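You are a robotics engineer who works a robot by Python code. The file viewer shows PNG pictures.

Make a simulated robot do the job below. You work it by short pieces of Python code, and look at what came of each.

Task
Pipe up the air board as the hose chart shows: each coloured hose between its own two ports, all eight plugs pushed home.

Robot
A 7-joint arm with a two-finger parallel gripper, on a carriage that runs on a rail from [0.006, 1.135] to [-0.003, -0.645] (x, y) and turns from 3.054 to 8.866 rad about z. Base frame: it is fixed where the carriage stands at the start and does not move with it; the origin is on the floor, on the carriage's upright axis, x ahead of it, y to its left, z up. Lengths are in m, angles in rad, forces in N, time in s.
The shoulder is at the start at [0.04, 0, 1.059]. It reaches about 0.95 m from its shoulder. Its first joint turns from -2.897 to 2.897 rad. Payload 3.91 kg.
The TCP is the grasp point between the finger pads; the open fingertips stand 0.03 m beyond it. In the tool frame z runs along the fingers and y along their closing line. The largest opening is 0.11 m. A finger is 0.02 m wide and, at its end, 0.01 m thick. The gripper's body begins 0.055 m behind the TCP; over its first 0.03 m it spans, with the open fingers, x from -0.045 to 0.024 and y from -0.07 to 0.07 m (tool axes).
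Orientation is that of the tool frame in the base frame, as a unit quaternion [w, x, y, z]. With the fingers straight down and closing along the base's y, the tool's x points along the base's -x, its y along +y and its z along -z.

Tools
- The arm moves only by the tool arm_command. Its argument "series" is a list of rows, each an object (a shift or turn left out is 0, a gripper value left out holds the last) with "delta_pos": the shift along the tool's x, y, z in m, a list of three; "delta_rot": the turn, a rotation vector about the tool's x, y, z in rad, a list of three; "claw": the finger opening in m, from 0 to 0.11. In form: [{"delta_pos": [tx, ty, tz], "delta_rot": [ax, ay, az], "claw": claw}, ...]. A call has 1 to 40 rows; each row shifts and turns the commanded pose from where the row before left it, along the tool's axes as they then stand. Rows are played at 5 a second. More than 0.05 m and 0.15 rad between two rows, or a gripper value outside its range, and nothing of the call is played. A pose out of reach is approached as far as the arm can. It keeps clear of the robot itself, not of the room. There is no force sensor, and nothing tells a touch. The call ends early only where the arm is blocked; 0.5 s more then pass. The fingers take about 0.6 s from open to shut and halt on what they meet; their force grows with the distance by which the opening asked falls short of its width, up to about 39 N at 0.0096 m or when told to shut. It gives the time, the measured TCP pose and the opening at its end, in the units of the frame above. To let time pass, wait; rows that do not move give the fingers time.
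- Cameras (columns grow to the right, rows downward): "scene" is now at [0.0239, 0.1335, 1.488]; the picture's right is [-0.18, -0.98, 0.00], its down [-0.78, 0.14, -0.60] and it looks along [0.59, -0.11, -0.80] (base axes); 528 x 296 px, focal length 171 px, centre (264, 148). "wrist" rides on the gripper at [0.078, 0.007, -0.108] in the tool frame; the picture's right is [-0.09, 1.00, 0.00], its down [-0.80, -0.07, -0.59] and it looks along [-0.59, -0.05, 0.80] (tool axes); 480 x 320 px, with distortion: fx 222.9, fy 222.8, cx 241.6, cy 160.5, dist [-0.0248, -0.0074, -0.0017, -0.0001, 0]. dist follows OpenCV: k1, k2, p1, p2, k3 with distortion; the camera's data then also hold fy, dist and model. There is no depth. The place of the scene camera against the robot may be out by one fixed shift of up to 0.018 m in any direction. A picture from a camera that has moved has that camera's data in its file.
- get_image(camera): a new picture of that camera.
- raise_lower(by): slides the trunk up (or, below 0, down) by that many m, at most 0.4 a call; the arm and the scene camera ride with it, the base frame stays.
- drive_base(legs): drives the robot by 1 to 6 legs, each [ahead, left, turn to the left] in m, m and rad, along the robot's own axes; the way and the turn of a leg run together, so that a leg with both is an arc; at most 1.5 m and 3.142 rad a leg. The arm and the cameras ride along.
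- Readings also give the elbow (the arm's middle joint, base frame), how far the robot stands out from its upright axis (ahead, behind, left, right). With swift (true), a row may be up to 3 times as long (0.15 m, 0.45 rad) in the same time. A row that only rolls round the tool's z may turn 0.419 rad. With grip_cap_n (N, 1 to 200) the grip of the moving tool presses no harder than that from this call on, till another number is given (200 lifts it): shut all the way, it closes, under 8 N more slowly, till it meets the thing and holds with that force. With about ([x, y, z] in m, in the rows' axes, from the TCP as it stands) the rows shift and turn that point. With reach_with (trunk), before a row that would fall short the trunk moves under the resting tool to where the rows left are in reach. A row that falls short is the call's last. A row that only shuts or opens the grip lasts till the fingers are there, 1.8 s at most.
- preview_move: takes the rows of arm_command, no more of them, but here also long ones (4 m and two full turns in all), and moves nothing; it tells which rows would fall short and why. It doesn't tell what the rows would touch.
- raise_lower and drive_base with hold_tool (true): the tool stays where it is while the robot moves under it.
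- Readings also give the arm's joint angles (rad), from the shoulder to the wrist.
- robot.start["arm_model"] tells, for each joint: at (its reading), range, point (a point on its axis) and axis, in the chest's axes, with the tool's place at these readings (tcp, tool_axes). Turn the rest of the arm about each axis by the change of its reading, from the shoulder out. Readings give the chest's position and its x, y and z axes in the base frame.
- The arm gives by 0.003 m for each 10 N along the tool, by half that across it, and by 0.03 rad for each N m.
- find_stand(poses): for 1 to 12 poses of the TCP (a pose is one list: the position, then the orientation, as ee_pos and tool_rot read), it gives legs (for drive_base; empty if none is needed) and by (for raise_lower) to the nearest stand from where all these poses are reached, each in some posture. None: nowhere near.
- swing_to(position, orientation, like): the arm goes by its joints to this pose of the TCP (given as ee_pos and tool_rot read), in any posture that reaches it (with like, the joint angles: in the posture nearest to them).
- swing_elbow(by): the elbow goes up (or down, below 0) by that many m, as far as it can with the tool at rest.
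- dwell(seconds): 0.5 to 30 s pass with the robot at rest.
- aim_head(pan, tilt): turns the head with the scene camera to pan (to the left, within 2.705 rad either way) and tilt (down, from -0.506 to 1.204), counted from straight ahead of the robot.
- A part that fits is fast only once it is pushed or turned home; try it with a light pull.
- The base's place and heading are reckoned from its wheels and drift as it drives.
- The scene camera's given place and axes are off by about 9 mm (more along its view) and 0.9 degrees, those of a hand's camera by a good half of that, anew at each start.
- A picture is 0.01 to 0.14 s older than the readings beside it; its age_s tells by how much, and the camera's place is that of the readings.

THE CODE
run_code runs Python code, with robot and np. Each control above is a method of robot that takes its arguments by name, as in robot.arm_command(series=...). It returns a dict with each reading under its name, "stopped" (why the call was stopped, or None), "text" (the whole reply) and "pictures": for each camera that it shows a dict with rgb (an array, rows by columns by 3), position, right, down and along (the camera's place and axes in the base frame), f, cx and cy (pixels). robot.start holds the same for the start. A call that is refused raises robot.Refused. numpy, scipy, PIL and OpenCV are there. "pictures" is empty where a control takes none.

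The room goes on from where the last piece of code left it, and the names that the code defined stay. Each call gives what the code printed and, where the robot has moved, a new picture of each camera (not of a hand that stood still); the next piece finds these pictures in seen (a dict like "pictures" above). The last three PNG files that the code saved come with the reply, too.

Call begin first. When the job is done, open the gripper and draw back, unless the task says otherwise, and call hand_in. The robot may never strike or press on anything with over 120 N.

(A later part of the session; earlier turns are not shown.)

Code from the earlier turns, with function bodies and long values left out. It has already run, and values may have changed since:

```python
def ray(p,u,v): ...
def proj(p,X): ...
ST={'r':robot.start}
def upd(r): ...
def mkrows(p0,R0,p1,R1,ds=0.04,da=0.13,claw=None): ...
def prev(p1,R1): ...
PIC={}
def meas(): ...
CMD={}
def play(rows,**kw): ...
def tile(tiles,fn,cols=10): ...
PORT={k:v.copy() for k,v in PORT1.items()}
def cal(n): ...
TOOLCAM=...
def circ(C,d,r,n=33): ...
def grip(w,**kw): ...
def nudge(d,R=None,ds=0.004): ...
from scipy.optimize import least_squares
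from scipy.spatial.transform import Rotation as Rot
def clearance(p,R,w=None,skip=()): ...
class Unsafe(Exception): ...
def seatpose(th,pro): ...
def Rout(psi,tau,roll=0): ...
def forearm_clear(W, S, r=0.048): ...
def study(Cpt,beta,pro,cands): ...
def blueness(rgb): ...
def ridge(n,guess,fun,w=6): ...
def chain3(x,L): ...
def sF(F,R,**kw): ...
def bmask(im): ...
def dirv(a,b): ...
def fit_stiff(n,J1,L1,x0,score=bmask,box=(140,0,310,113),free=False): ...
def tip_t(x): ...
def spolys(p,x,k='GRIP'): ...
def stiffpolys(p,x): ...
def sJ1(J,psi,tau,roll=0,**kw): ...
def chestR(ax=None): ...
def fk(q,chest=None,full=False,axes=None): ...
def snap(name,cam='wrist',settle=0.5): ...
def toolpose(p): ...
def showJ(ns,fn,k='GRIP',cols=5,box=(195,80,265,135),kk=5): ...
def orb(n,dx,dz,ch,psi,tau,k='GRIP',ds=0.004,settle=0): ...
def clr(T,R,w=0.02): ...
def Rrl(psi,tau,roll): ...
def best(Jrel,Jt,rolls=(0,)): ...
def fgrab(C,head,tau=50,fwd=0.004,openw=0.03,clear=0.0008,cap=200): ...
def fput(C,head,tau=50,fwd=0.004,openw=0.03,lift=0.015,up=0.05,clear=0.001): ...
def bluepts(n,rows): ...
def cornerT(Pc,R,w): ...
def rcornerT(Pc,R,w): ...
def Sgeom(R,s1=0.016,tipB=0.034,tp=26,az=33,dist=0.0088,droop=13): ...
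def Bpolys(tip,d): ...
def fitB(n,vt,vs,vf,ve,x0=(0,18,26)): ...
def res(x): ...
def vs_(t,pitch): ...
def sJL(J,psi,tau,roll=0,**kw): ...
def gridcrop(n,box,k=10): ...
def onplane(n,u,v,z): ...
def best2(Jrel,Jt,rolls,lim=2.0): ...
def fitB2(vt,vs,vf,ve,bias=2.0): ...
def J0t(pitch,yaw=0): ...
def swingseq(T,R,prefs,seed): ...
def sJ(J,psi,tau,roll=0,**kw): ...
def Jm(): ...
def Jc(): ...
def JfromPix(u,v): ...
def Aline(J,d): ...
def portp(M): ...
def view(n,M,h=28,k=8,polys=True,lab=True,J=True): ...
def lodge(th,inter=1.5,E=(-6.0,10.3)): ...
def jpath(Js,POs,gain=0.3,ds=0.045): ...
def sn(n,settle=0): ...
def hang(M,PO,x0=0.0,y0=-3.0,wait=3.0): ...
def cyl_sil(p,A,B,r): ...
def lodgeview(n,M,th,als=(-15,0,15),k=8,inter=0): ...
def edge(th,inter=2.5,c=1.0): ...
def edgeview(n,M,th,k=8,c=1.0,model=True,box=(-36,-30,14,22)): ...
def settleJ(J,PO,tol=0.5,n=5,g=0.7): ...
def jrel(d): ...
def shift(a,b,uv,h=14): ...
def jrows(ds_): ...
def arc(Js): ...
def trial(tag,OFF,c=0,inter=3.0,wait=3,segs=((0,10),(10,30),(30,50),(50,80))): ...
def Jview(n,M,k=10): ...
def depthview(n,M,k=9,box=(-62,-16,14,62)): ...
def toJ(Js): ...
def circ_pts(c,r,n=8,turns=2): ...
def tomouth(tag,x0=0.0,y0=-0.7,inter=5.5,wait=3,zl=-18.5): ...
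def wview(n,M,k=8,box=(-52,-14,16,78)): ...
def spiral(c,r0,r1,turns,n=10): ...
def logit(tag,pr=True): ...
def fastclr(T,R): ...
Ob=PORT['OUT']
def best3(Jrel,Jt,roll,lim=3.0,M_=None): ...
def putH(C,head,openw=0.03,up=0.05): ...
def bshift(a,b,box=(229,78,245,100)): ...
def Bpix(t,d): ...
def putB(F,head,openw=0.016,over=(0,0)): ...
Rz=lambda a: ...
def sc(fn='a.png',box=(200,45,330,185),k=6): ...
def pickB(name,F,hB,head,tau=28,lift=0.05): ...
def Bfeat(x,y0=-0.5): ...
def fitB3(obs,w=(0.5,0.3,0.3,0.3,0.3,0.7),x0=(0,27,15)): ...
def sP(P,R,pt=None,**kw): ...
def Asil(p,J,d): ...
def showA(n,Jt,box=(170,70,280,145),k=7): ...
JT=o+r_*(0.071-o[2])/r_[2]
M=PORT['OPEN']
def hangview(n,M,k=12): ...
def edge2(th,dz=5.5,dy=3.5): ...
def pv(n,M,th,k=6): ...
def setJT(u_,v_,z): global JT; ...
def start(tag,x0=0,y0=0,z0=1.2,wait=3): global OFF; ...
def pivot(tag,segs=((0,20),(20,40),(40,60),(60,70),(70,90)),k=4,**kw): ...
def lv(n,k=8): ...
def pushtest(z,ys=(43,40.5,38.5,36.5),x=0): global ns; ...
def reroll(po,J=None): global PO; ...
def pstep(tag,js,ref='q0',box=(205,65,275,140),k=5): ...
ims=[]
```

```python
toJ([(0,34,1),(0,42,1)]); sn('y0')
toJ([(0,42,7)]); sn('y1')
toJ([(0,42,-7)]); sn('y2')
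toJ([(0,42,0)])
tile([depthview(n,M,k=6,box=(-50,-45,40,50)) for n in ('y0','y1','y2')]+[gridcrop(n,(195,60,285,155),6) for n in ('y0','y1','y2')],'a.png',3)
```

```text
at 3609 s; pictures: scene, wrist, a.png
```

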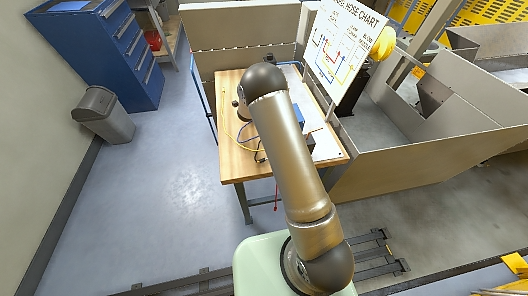

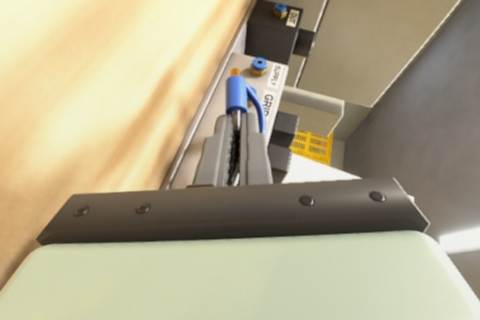

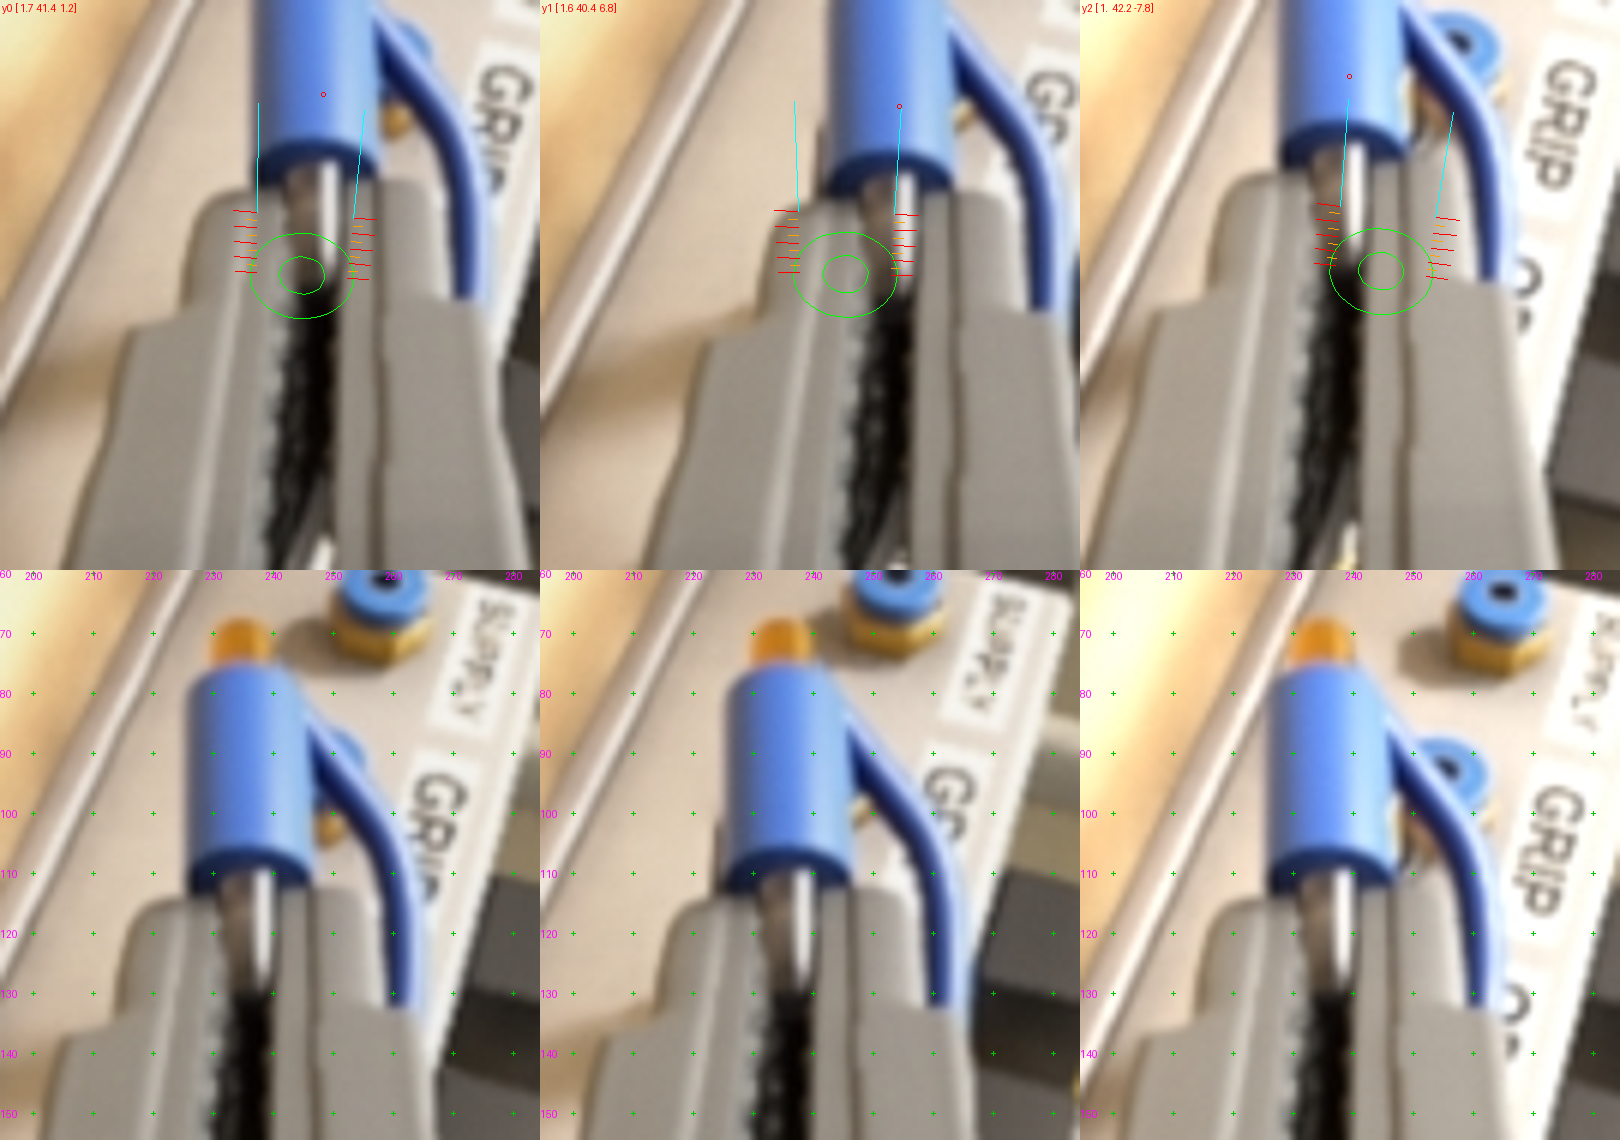

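```python
reroll((27,12,-85),J=(0,42,0)); sn('y3')
reroll((27,12,-60),J=(0,42,0)); sn('y4')
tile([depthview(n,M,k=7,box=(-50,-50,50,40)) for n in ('y3','y4')]+[gridcrop(n,(185,60,285,150),7) for n in ('y3','y4')],'a.png',2)
```

```text
at 3612 s; pictures: scene, wrist, a.png
```

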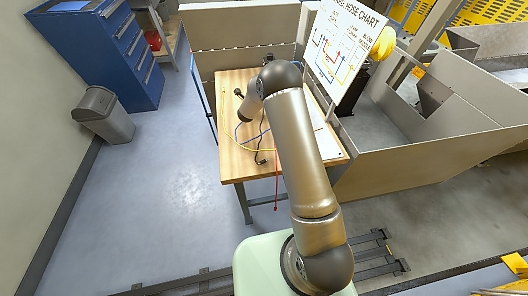

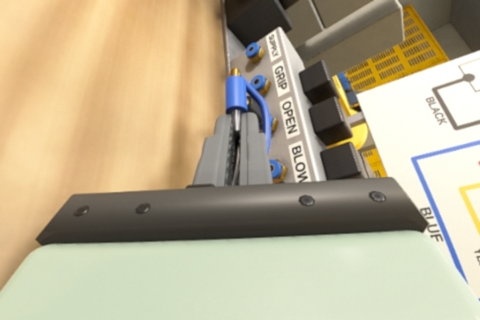

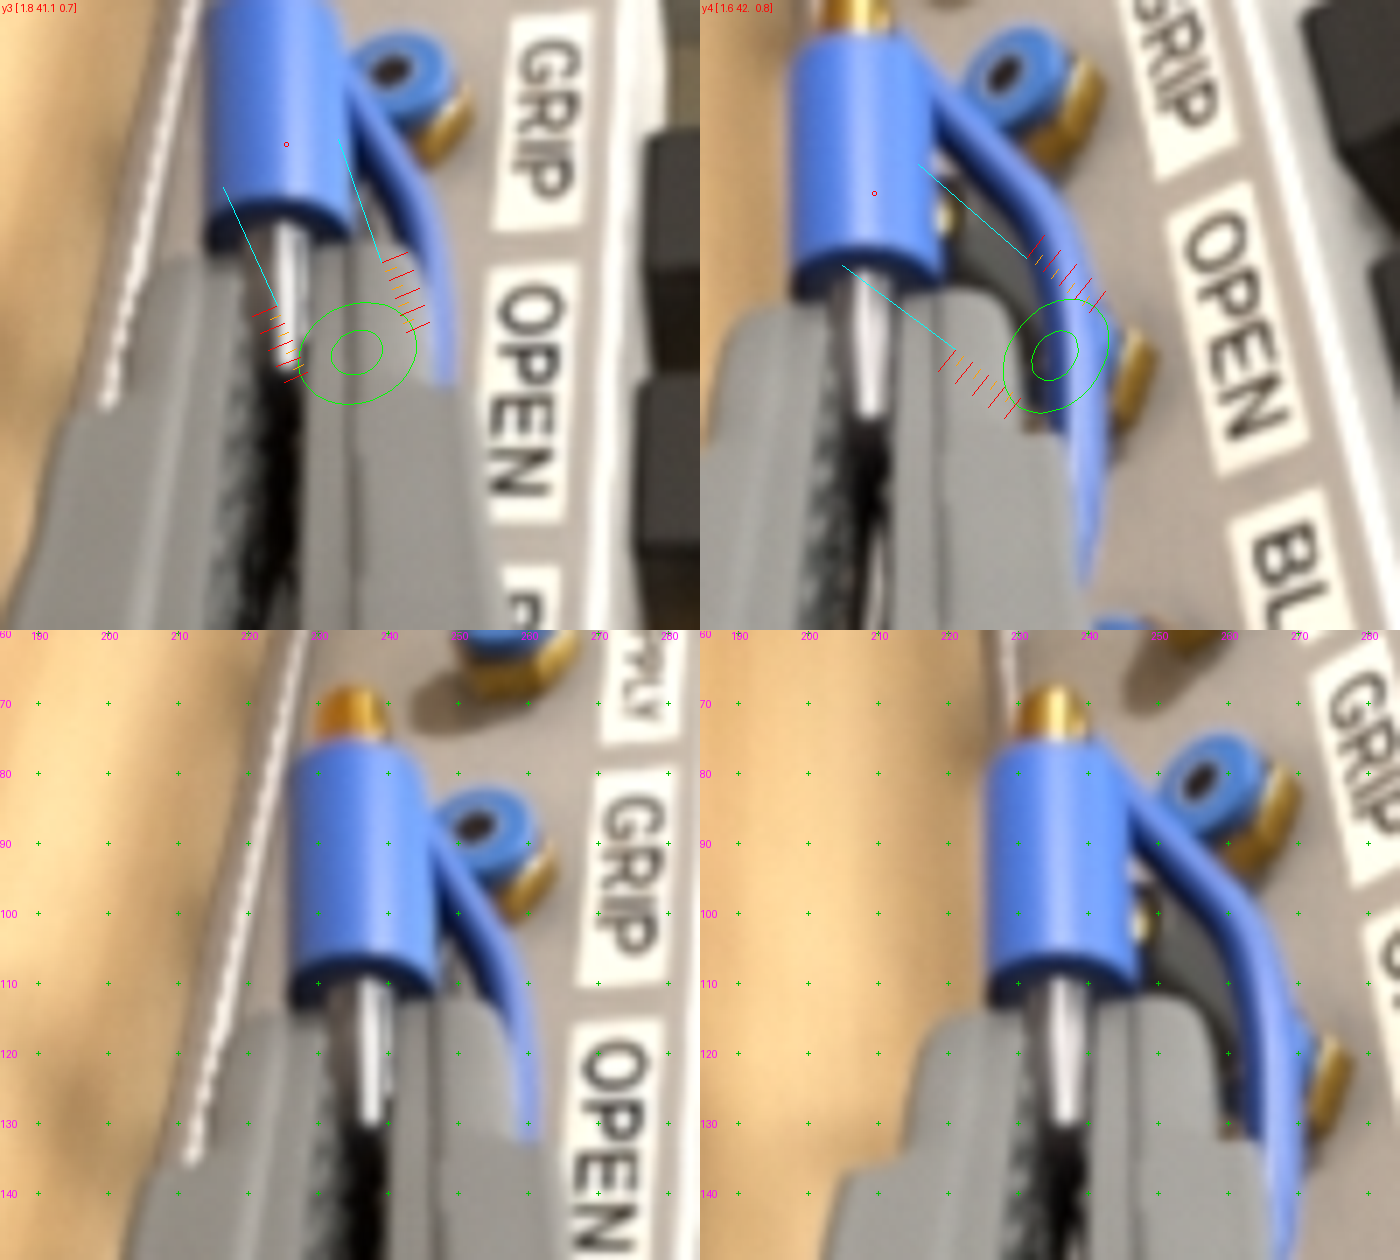

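```python
reroll((27,12,-30),J=(0,42,0)); sn('y5')
toJ([(0,43,-8)]); sn('y6')
toJ([(0,43,0)])
tile([depthview(n,M,k=8,box=(-60,-40,30,30)) for n in ('y5','y6')]+[gridcrop(n,(215,70,305,140),8) for n in ('y5','y6')],'a.png',2)
```

```text
at 3616 s; pictures: scene, wrist, a.png
```

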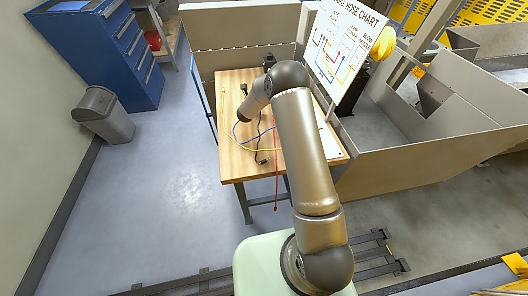

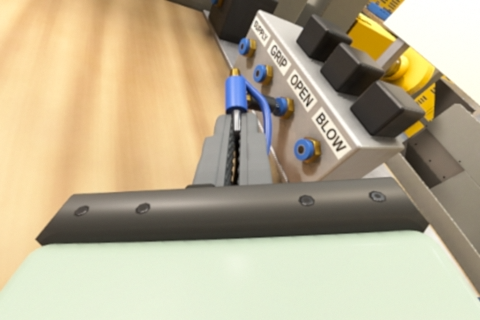

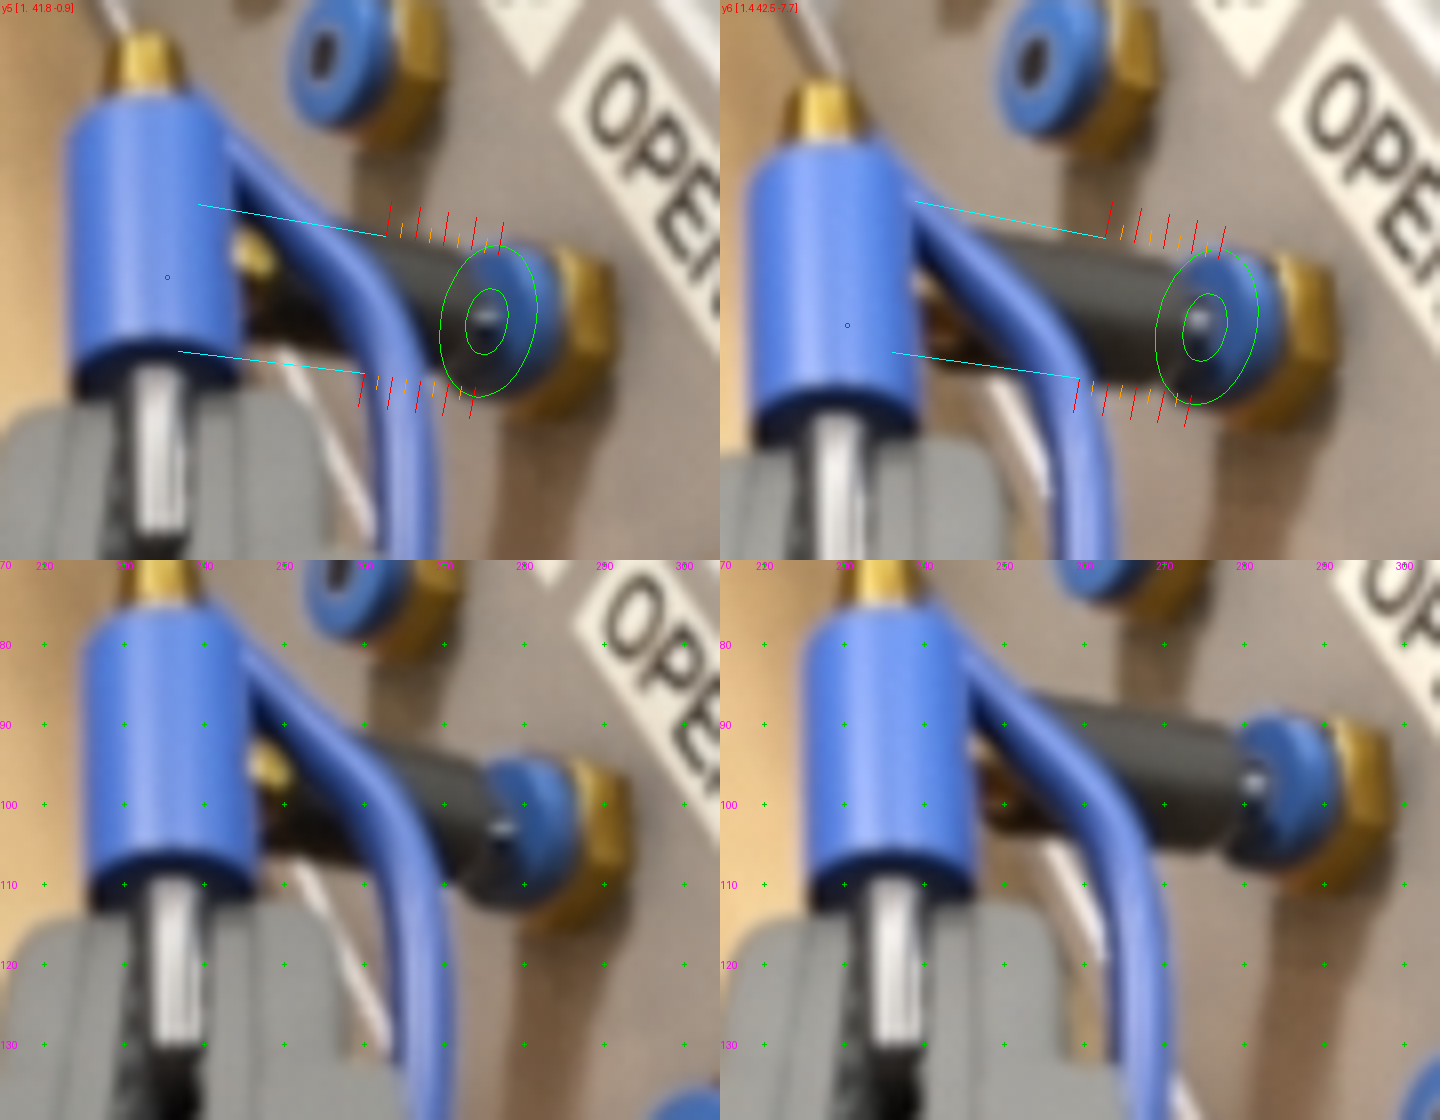

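```python
sn('y7'); gridcrop('y7',(215,60,275,140),14).save('a.png')
```

```text
at 3616 s; pictures: a.png
```

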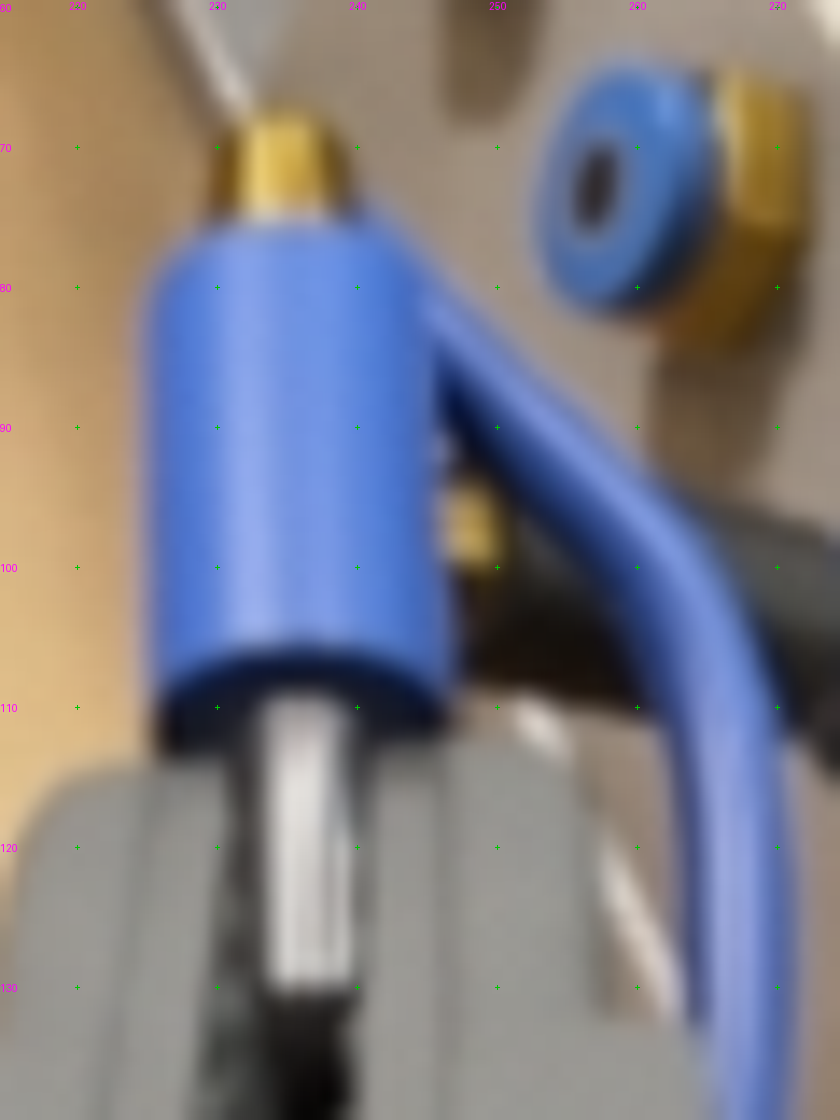

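```python
def Bfeat2(x,y0=-0.5):
    f=Bfeat(x,y0); d=dirv(x[2],0); t=np.array([x[0],y0,x[1]])/1000; nn=np.array([d[2],0,-d[0]])
    f[0]=proj(TOOLCAM,np.array([t+nn*0.003]))[0,1]; return f
def fitB4(obs,w=(0.4,0.3,0.3,0.3,0.3,0.7)):
    r=least_squares(lambda x:(Bfeat2(x)-np.array(obs))/np.array(w),(0,20,20)); x=r.x; d=dirv(x[2],0); t=np.array([x[0],-0.5,x[1]])/1000
    nn=np.array([d[2],0,-d[0]])
    print('tip',x[:2].round(1),'pitch',x[2].round(1),'res',r.fun.round(1),'sd',np.sqrt(np.diag(np.linalg.inv(r.jac.T@r.jac))).round(1),'end',((t+0.0525*d)*1000).round(1),'rim+3',((t+0.042*d-nn*0.01035)*1000).round(1)); return t,d
fitB4((130.3,105.8,75.2,67.5,21.3,111.5))
print(Ob,PORT['OUT'])
for Jt in ((6.5,0,68),(6.5,0,72),(6.5,0,75),(12,0,66),(15,0,64),(19,0,60),(15,0,68),(19,0,65)):
    print(Jt,[ (roll,best3((0,46,0),np.array(Jt)/1000,roll)) for roll in (-90,-105)])
p,R,pts=fk(ST['r']['joint angles'],full=True); print(pts.round(4),p, R.T@(p-pts[5]),R.T@(p-pts[6]))
```

```text
tip [ 1.2 20.3] pitch 32.1 res [ 0.   0.1 -1.   0.6 -0.6  0.8] sd [0.9 1.9 0.9] end [29.1 -0.5 64.8] rim+3 [14.8 -0.5 61.4]
[ 1.0518 -0.1241  0.8507] [ 1.0518 -0.1241  0.8507]
(6.5, 0, 68) [(-90, (5, 4, 780.0)), (-105, (7, 6, 781.8))]
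(6.5, 0, 72) [(-90, (5, 4, 776.0)), (-105, (7, 5, 777.3))]
(6.5, 0, 75) [(-90, (5, 4, 773.0)), (-105, (7, 5, 774.4))]
(12, 0, 66) [(-90, (8, 4, 782.4)), (-105, (10, 5, 784.2))]
(15, 0, 64) [(-90, (9, 5, 784.8)), (-105, (11, 5, 786.3))]
(19, 0, 60) [(-90, (11, 5, 789.1)), (-105, (13, 4, 790.5))]
(15, 0, 68) [(-90, (9, 4, 780.5)), (-105, (11, 5, 782.4))]
(19, 0, 65) [(-90, (11, 5, 784.2)), (-105, (13, 4, 785.6))]
[[ 0.0397 -0.0595  0.7993]
 [ 0.0397 -0.0595  0.9593]
 [ 0.1274 -0.0571  1.0321]
 [ 0.3554 -0.0428  1.1736]
 [ 0.4493 -0.0157  1.1018]
 [ 0.5828  0.0387  0.904 ]
 [ 0.6436  0.0074  0.8893]] [ 0.7611 -0.0528  0.861 ] [ 0.    -0.     0.205] [ 0.    -0.     0.135]
at 3616 s; pictures: none, as the robot has not moved
```

```python
reroll((45,12,-30),J=(0,42,0)); sn('z0')
def ttl(): 
    p,R=meas(); return (R.T@(Jm()-Jc())*1000).round(1), (R.T@(M+[0,0.0415,0]-p)*1000).round(1)
print(ttl()); ims=[gridcrop('z0',(220,70,310,140),6)]
dz=-(CMD['R']@np.array([0.15,0,0.99]))
for i in range(3):
    nudge(dz*0.002); sn('z%d'%(i+1)); print(ttl()); ims.append(gridcrop('z%d'%(i+1),(220,70,310,140),6))
tile(ims,'a.png',2)
```

```text
(array([ 0.6, -0.5,  1.4]), array([ 5.8,  0.5, 66.9]))
(array([2.1, 0.7, 2.5]), array([ 4.6, -0.7, 67.8]))
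(array([2.6, 0.3, 1.2]), array([ 4.4, -0.3, 71.1]))
(array([1.9, 0.7, 1.1]), array([ 5.4, -0.7, 73.2]))
at 3619 s; pictures: scene, wrist, a.png
```

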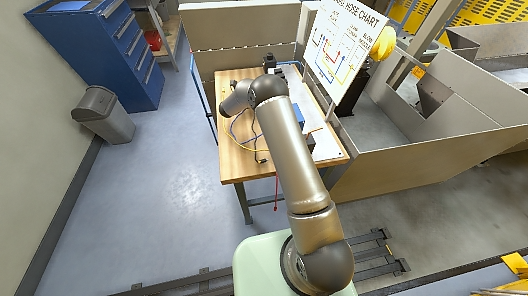

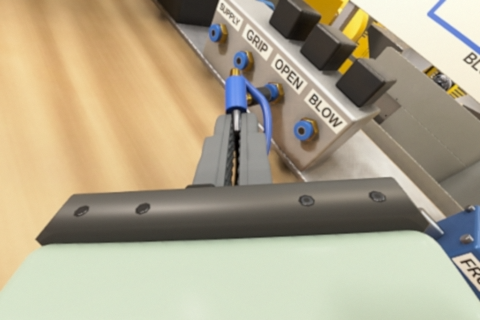

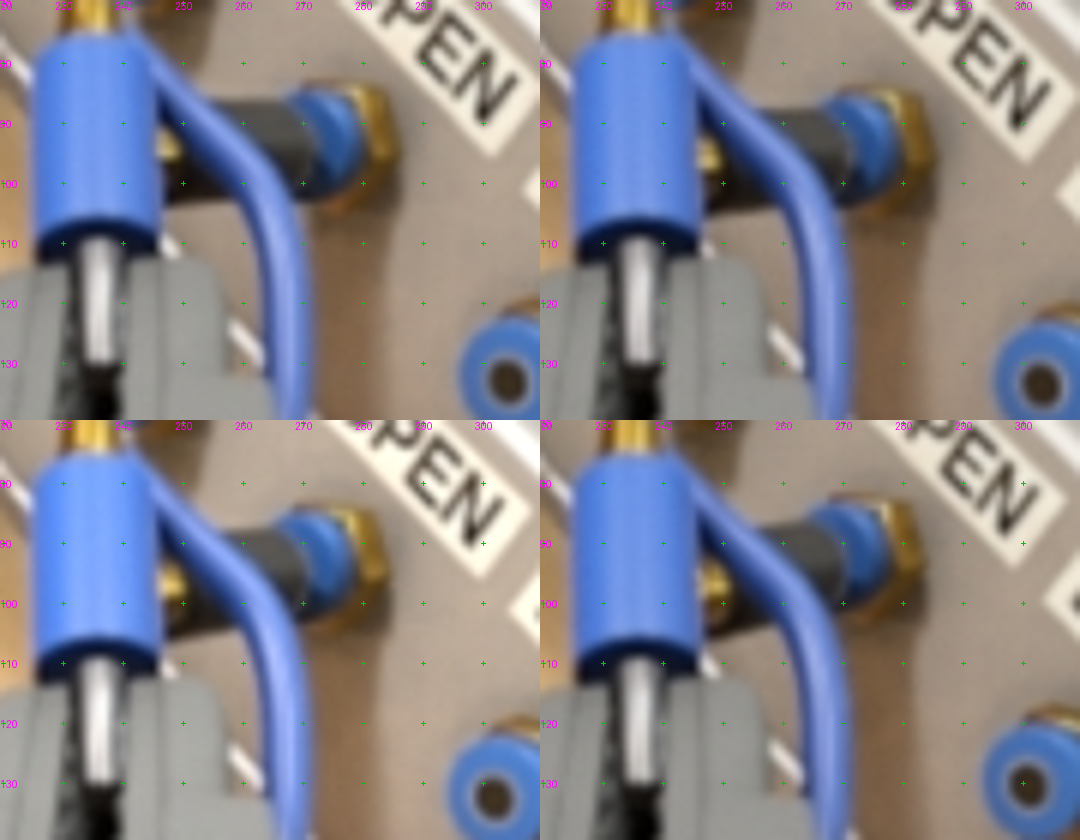

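```python
grip(0.0,grip_cap_n=1); upd(robot.dwell(seconds=1.5)); print(ST['r']['grip_width'])
sn('z4'); print(ttl()); ims=[gridcrop('z4',(220,60,300,140),6)]
for i in range(3):
    nudge(dz*0.0015); sn('z%d'%(i+5)); print(ttl(),ST['r']['grip_width']); ims.append(gridcrop('z%d'%(i+5),(220,60,300,140),6))
tile(ims,'a.png',2)
```

```text
0.0058
(array([1.3, 1.7, 1.9]), array([ 6. , -1.8, 72.4]))
(array([2. , 0.3, 1.6]), array([ 5.6, -0.3, 74.1])) 0.0058
(array([0.5, 1. , 2.6]), array([ 7.3, -1.1, 74.7])) 0.0058
(array([0.9, 1.5, 3.1]), array([ 7. , -1.5, 75.6])) 0.0058
at 3623 s; pictures: scene, wrist, a.png
```

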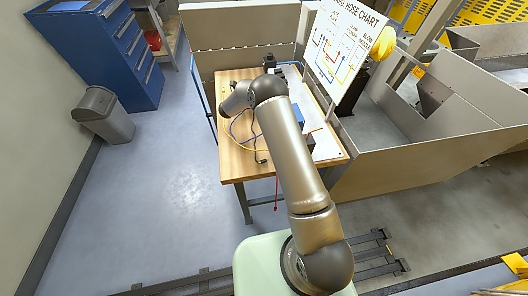

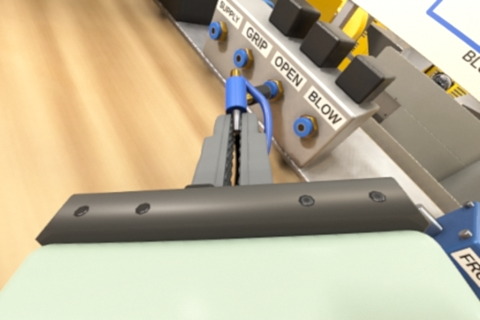

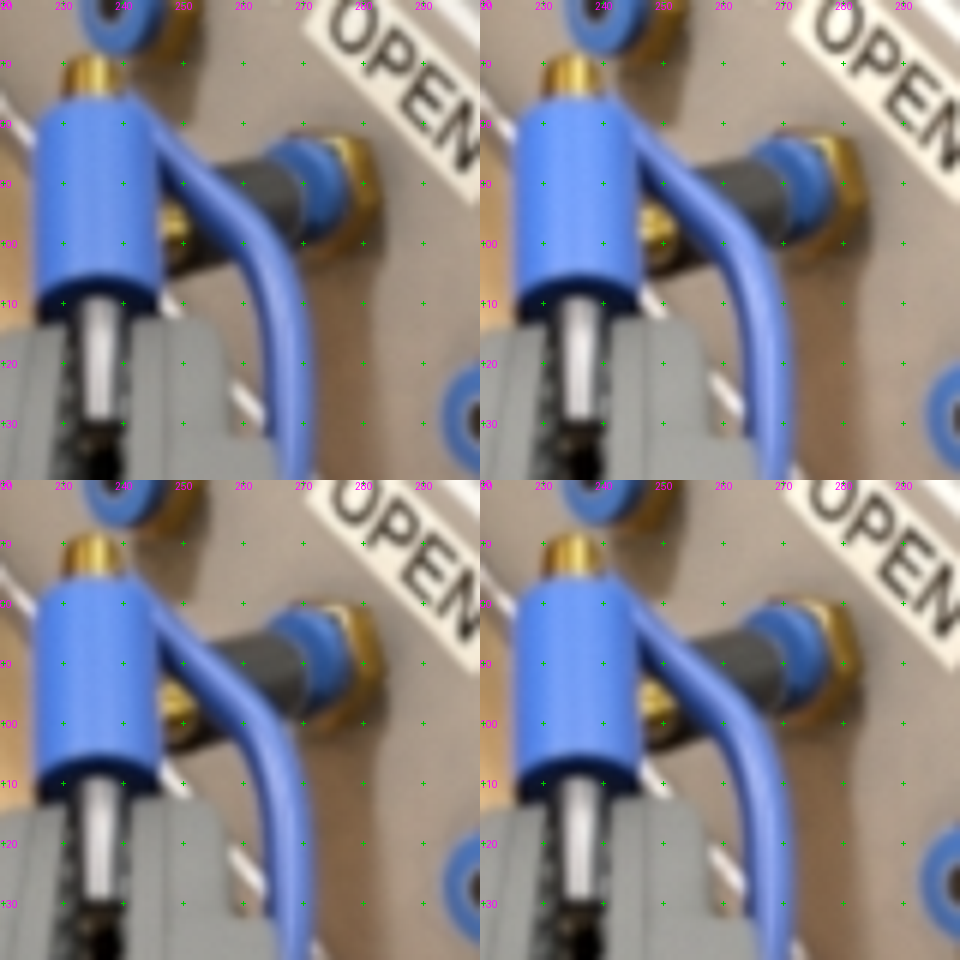

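```python
print(proj(TOOLCAM,np.array([[6.5,-.4,68],[7.2,-.4,72.5]])/1000))
ims=[gridcrop('z7',(220,60,300,140),6)]
for i in range(3):
    nudge(dz*0.0015); sn('z%d'%(i+8)); print(ttl(),ST['r']['grip_width']); ims.append(gridcrop('z%d'%(i+8),(220,60,300,140),6))
tile(ims,'a.png',2)
```

```text
[[237.351   98.207 ]
 [237.4142  95.4137]]
(array([1.2, 1.1, 3.6]), array([ 7. , -1.1, 76.6])) 0.0058
(array([1.2, 1.5, 3.3]), array([ 7.2, -1.5, 78.4])) 0.0058
(array([1.3, 0.8, 3.9]), array([ 7.4, -0.9, 79.3])) 0.0058
at 3624 s; pictures: scene, wrist, a.png
```

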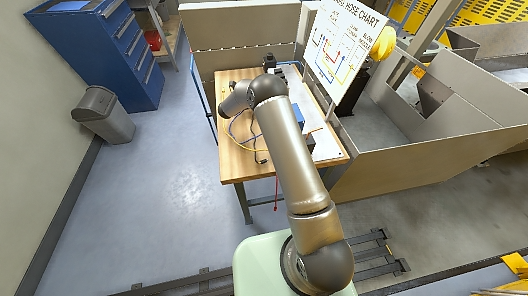

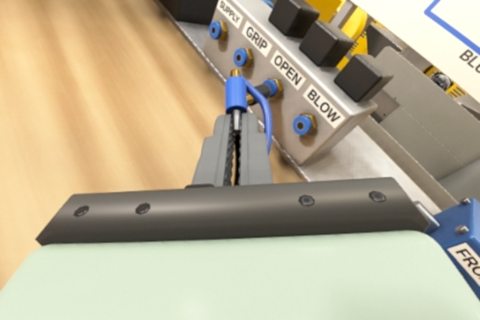

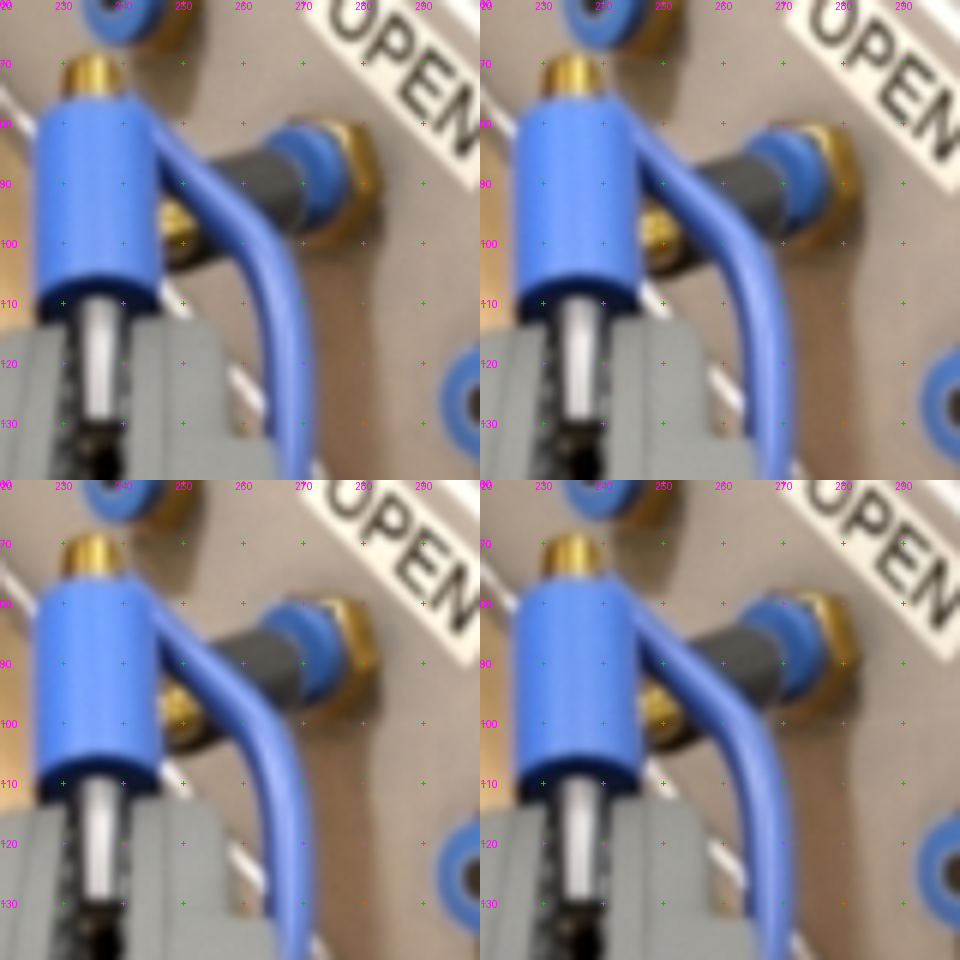

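```python
toJ([(0,42,0)]); sn('z11'); print(ttl())
ims=[gridcrop('z11',(220,60,300,140),6)]
for po in ((60,12,-30),(72,12,-30)):
    R=Rout(*po); T=M+[0,0.042,0]-R@JT; print(po,clearance(T,R)[:2],prev(T,R) if False else '')
reroll((70,14,-30),J=(0,42,0)); sn('z12'); print(ttl(),np.round(ST['r']['joint angles'],2)); ims.append(gridcrop('z12',(220,60,300,140),6))
tile(ims,'a.png',2)
```

```text
(array([1. , 0.5, 0.1]), array([ 5.4, -0.5, 68.2]))
(60, 12, -30) [(21.8, 'body', 'bench'), (39.6, 'finger', 'bench')] 
(72, 12, -30) [(21.8, 'body', 'bench'), (39.6, 'finger', 'bench')] 
(array([1.5, 0. , 0. ]), array([ 5. , -0.2, 68.4])) [-0.24  1.34  0.28  0.64  1.53 -1.54  1.43]
at 3627 s; pictures: scene, wrist, a.png
```

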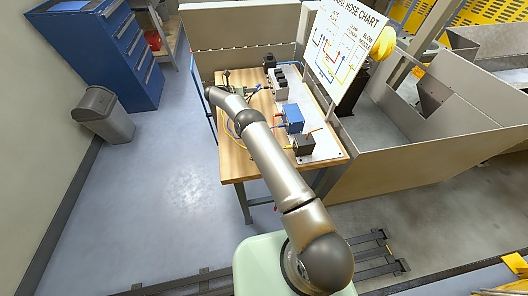

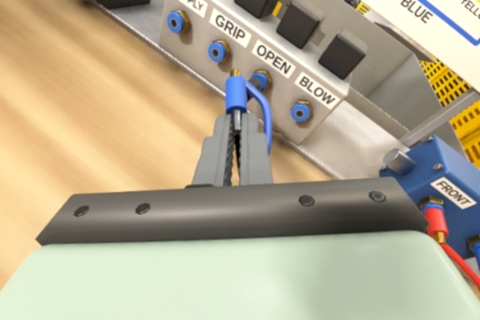

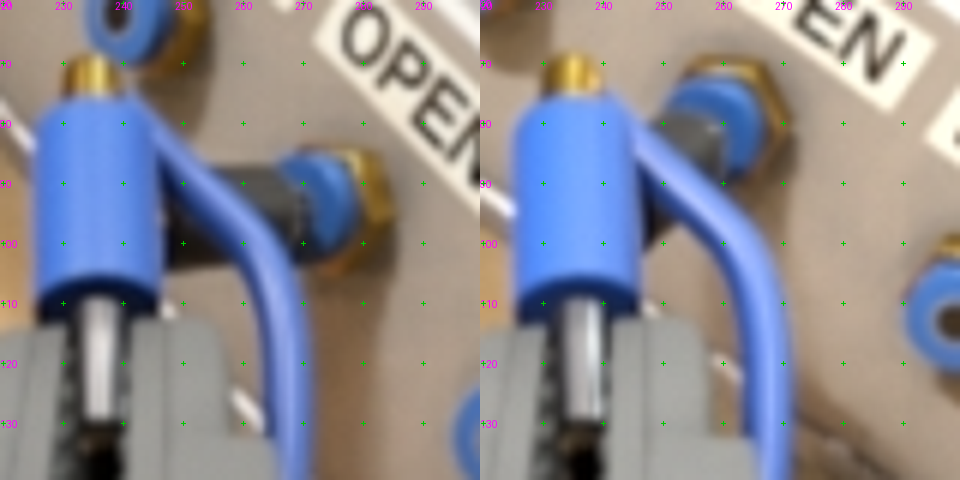

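```python
dz=-(CMD['R']@np.array([0.12,0,0.99])); dz=0.5*dz+0.5*np.array([0,1.,0]); dz/=np.linalg.norm(dz)
ims=[depthview('z12',M,k=8,box=(-30,-20,20,30))]
for i in range(5):
    nudge(dz*(0.003 if i==0 else 0.0015)); n='z%d'%(i+13); sn(n); print(ttl(),ST['r']['grip_width']); ims.append(depthview(n,M,k=8,box=(-30,-20,20,30)))
tile(ims,'a.png',3)
```

```text
(array([ 1.7, -0.4,  0.3]), array([ 5.1,  0.9, 71.1])) 0.0058
(array([ 2. , -0.3,  0.2]), array([ 4.8,  1.1, 72.6])) 0.0058
(array([2.1, 0. , 1.6]), array([ 4.8,  1.1, 72.7])) 0.0058
(array([2.6, 0.1, 2.2]), array([ 4.5,  1.3, 73.5])) 0.0058
(array([0.7, 0.7, 3.5]), array([ 6.4,  1. , 73.8])) 0.0058
at 3630 s; pictures: scene, wrist, a.png
```

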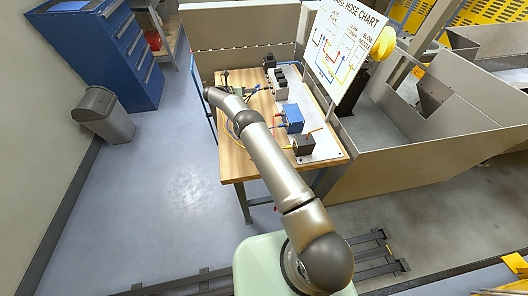

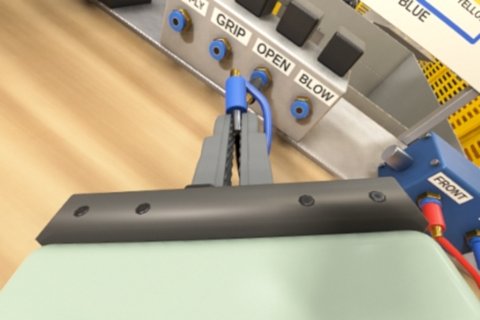

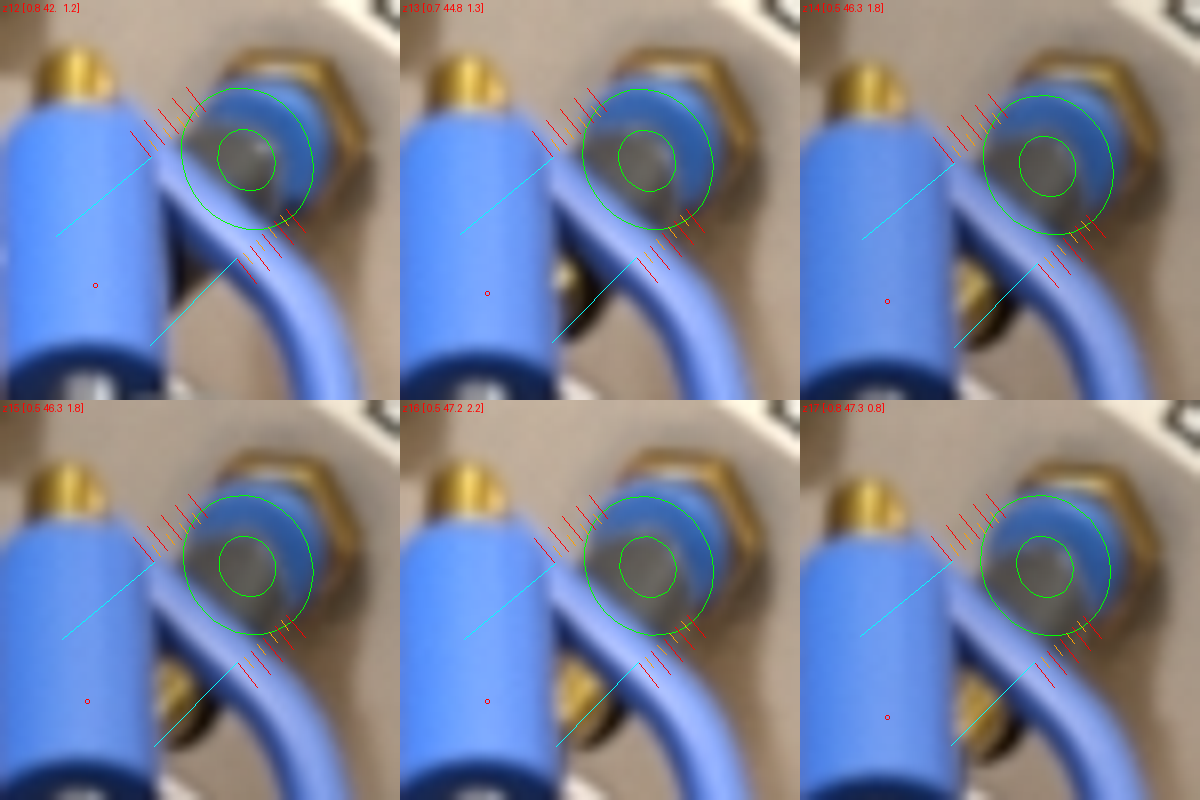

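```python
ims=[]
upd(robot.dwell(seconds=15)); sn('z18'); print(ttl()); ims.append(depthview('z18',M,k=8,box=(-30,-20,20,30)))
def rock(ax,deg,pt,n=2):
    rows=[];p0,R0=CMD['p'],CMD['R']; P=p0+R0@np.array(pt); p,R=p0,R0
    for a in [deg,-deg]*n+[0]:
        R1=R0@Rot.from_rotvec(np.radians(a)*np.array(ax,float)).as_matrix(); T=P-R1@np.array(pt)
        c=clearance(T,R1)[0]
        if c[0]<3: raise Unsafe(str(c))
        rows+=mkrows(p,R,T,R1,0.02,0.06); p,R=T,R1
    return play(rows)
rock((0,1,0),6,(0.002,0,0.041),2); sn('z19'); print(ttl()); ims.append(depthview('z19',M,k=8,box=(-30,-20,20,30)))
tile(ims,'a.png',2)
```

```text
(array([ 0.5, -1. ,  0.7]), array([ 6.6,  2.7, 76.6]))
(array([ 2.1, -0.7,  0.4]), array([ 5.1,  2.4, 76.8]))
at 3648 s; pictures: scene, wrist, a.png
```

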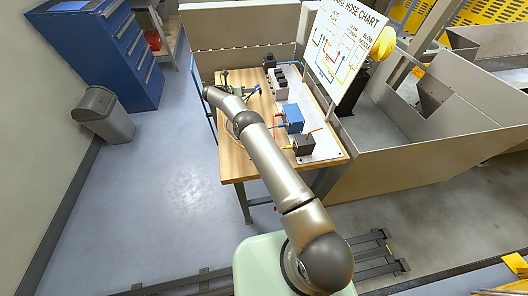

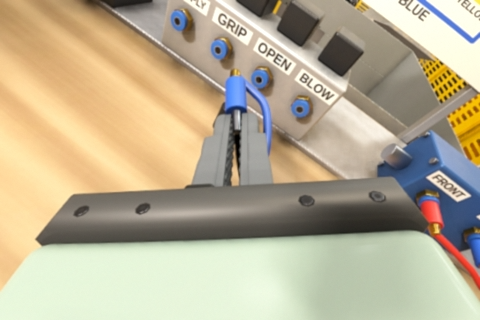

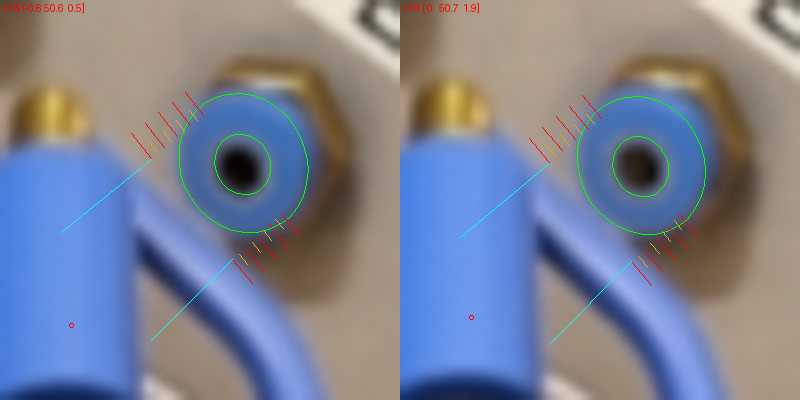

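```python
grip(0.0,grip_cap_n=200); print(ST['r']['grip_width'])
toJ([(0,55,25)]); reroll((40,8,-90),J=(0,60,30)); upd(robot.dwell(seconds=5)); sn('h0')
ims=[showA('h0',JT,box=(165,60,275,140),k=7),gridcrop('h0',(165,60,275,140),7)]
tile(ims,'a.png',2)
```

```text
0.0051
at 3661 s; pictures: scene, wrist, a.png
```

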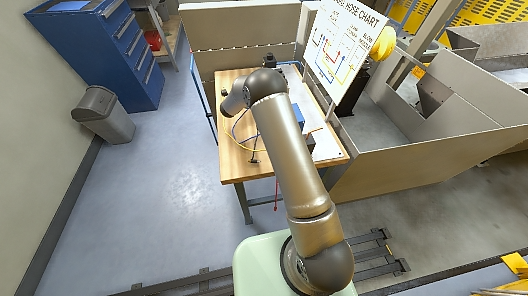

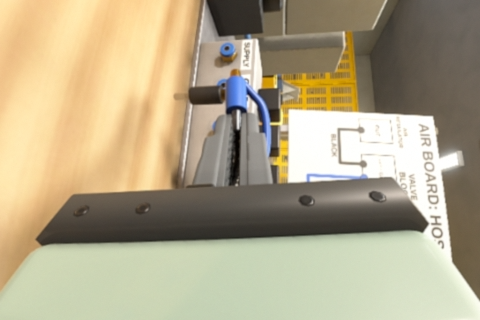

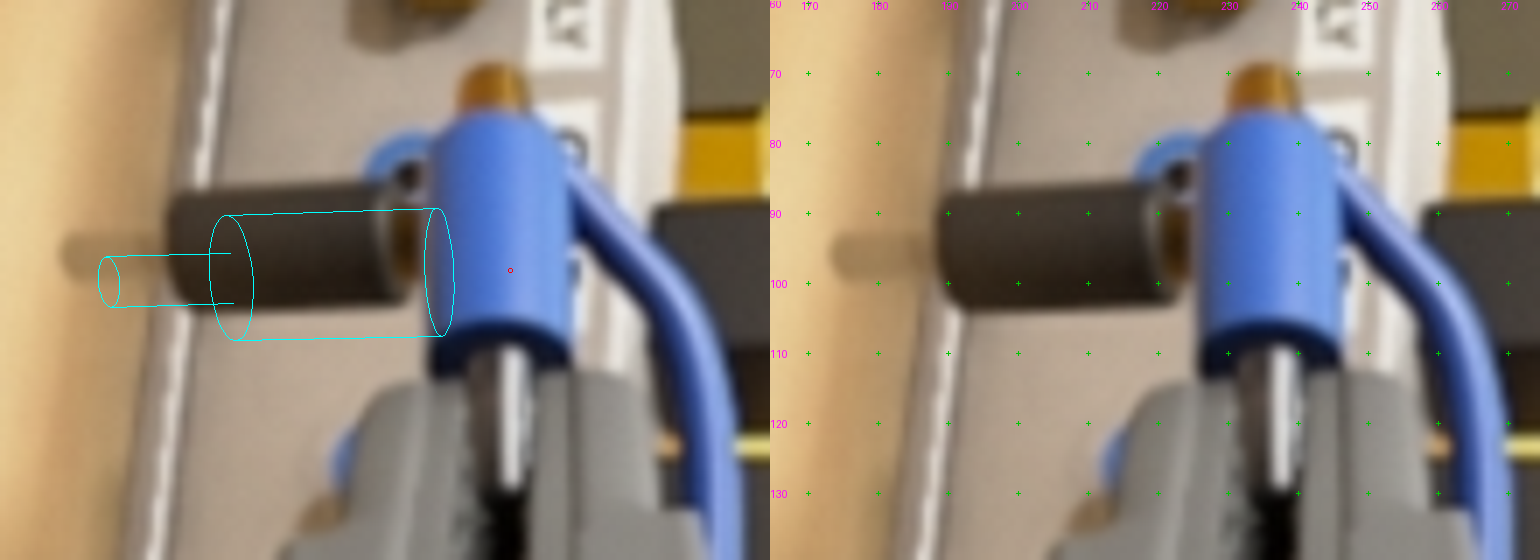

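```python
ks=list(PIC.keys()); print(ks[-90:])
def Aedges(n,Jt):
    p=cal(n); J=p['t']+p['Rt']@Jt; d=np.array([0,0,-1.])
    out=[]
    for s,r_ in((0.0505,0.003),(0.0345,0.00735),(0.0085,0.00735)):
        uv=proj(p,circ(J+s*d,d,r_)); out.append((uv[:,0].min().round(1),uv[:,0].max().round(1),uv[:,1].min().round(1),uv[:,1].max().round(1)))
    return out
for z in (68,72,75,78):
    o,r_=ray(TOOLCAM,231.3,94.2); Jt=o+r_*(z/1000-o[2])/r_[2]; print((Jt*1000).round(1),np.array(Aedges('h0',Jt)).tolist())
gridcrop('h0',(168,80,232,110),22).save('a.png')
```

```text
['k65_7', 'k66a', 'k66b', 'k66c', 'k67_0', 'k67_1', 'k67_2', 'k67_3', 'k67_4', 'm8', 'm9', 'n4', 'h30', 'h60', 'h90', 'h00', 'e00', 'e30', 'e50', 'e70', 'e90', 'fa', 'fb', 'f20', 'f40', 'f60', 'f80', 'ga', 'gb', 'g10', 'g30', 'g50', 'g80', 'g90', 'g100', 'd9', 'd10', 'd11', 'd12', 'ka', 'kb', 'k30', 'k90', 'n35', 'n40', 'n44', 'n9', 'baa', 'bab', 'bac', 'bb', 'bc', 't', 'bd', 'pb', 'bsd', 's3', 's4', 's5', 's6', 'w20', 'w40', 'w60', 'w70', 'w90', 'xa', 'xb', 'w30', 'w80', 'p0', 'p1', 'p2', 'p3', 'p4', 'y7', 'z5', 'z6', 'z7', 'z8', 'z9', 'z10', 'z11', 'z12', 'z13', 'z14', 'z15', 'z16', 'z17', 'z18', 'z19']
[10.3 -5.  68. ] [[172.1, 175.4, 92.4, 99.7], [187.8, 194.6, 86.3, 104.4], [218.8, 223.5, 85.1, 103.7]]
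[ 8.8 -5.4 72. ] [[173.3, 176.5, 92.4, 99.5], [188.7, 195.4, 86.5, 104.2], [219.1, 223.6, 85.3, 103.5]]
[ 7.7 -5.6 75. ] [[174.2, 177.3, 92.5, 99.5], [189.4, 195.9, 86.6, 104.0], [219.3, 223.7, 85.5, 103.3]]
[ 6.7 -5.9 78. ] [[175.1, 178.1, 92.5, 99.4], [190.1, 196.5, 86.8, 103.9], [219.5, 223.9, 85.6, 103.2]]
at 3661 s; pictures: a.png
```

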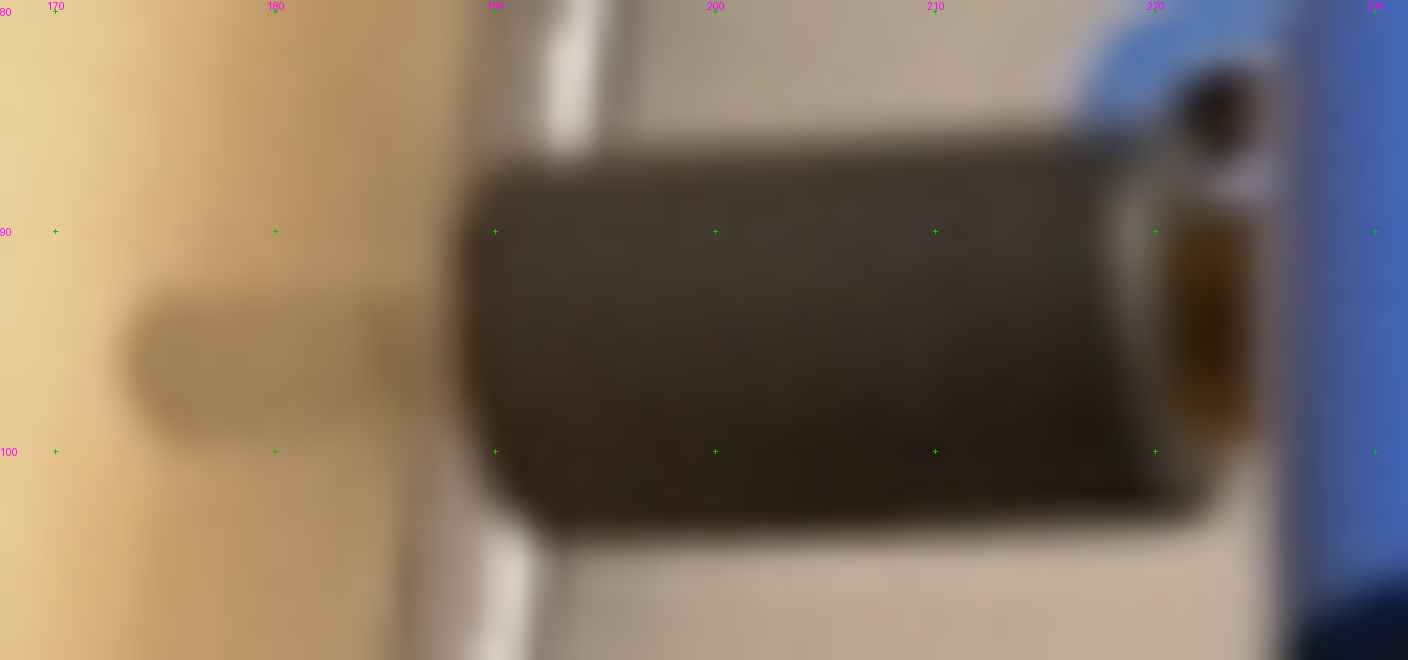

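```python
print(np.array(Aedges('xa',JT)).tolist())
gridcrop('xa',(172,84,236,114),22).save('a.png')
```

```text
[[180.0, 183.3, 94.9, 101.9], [194.9, 202.0, 89.4, 107.1], [224.8, 230.0, 89.0, 107.3]]
at 3661 s; pictures: a.png
```

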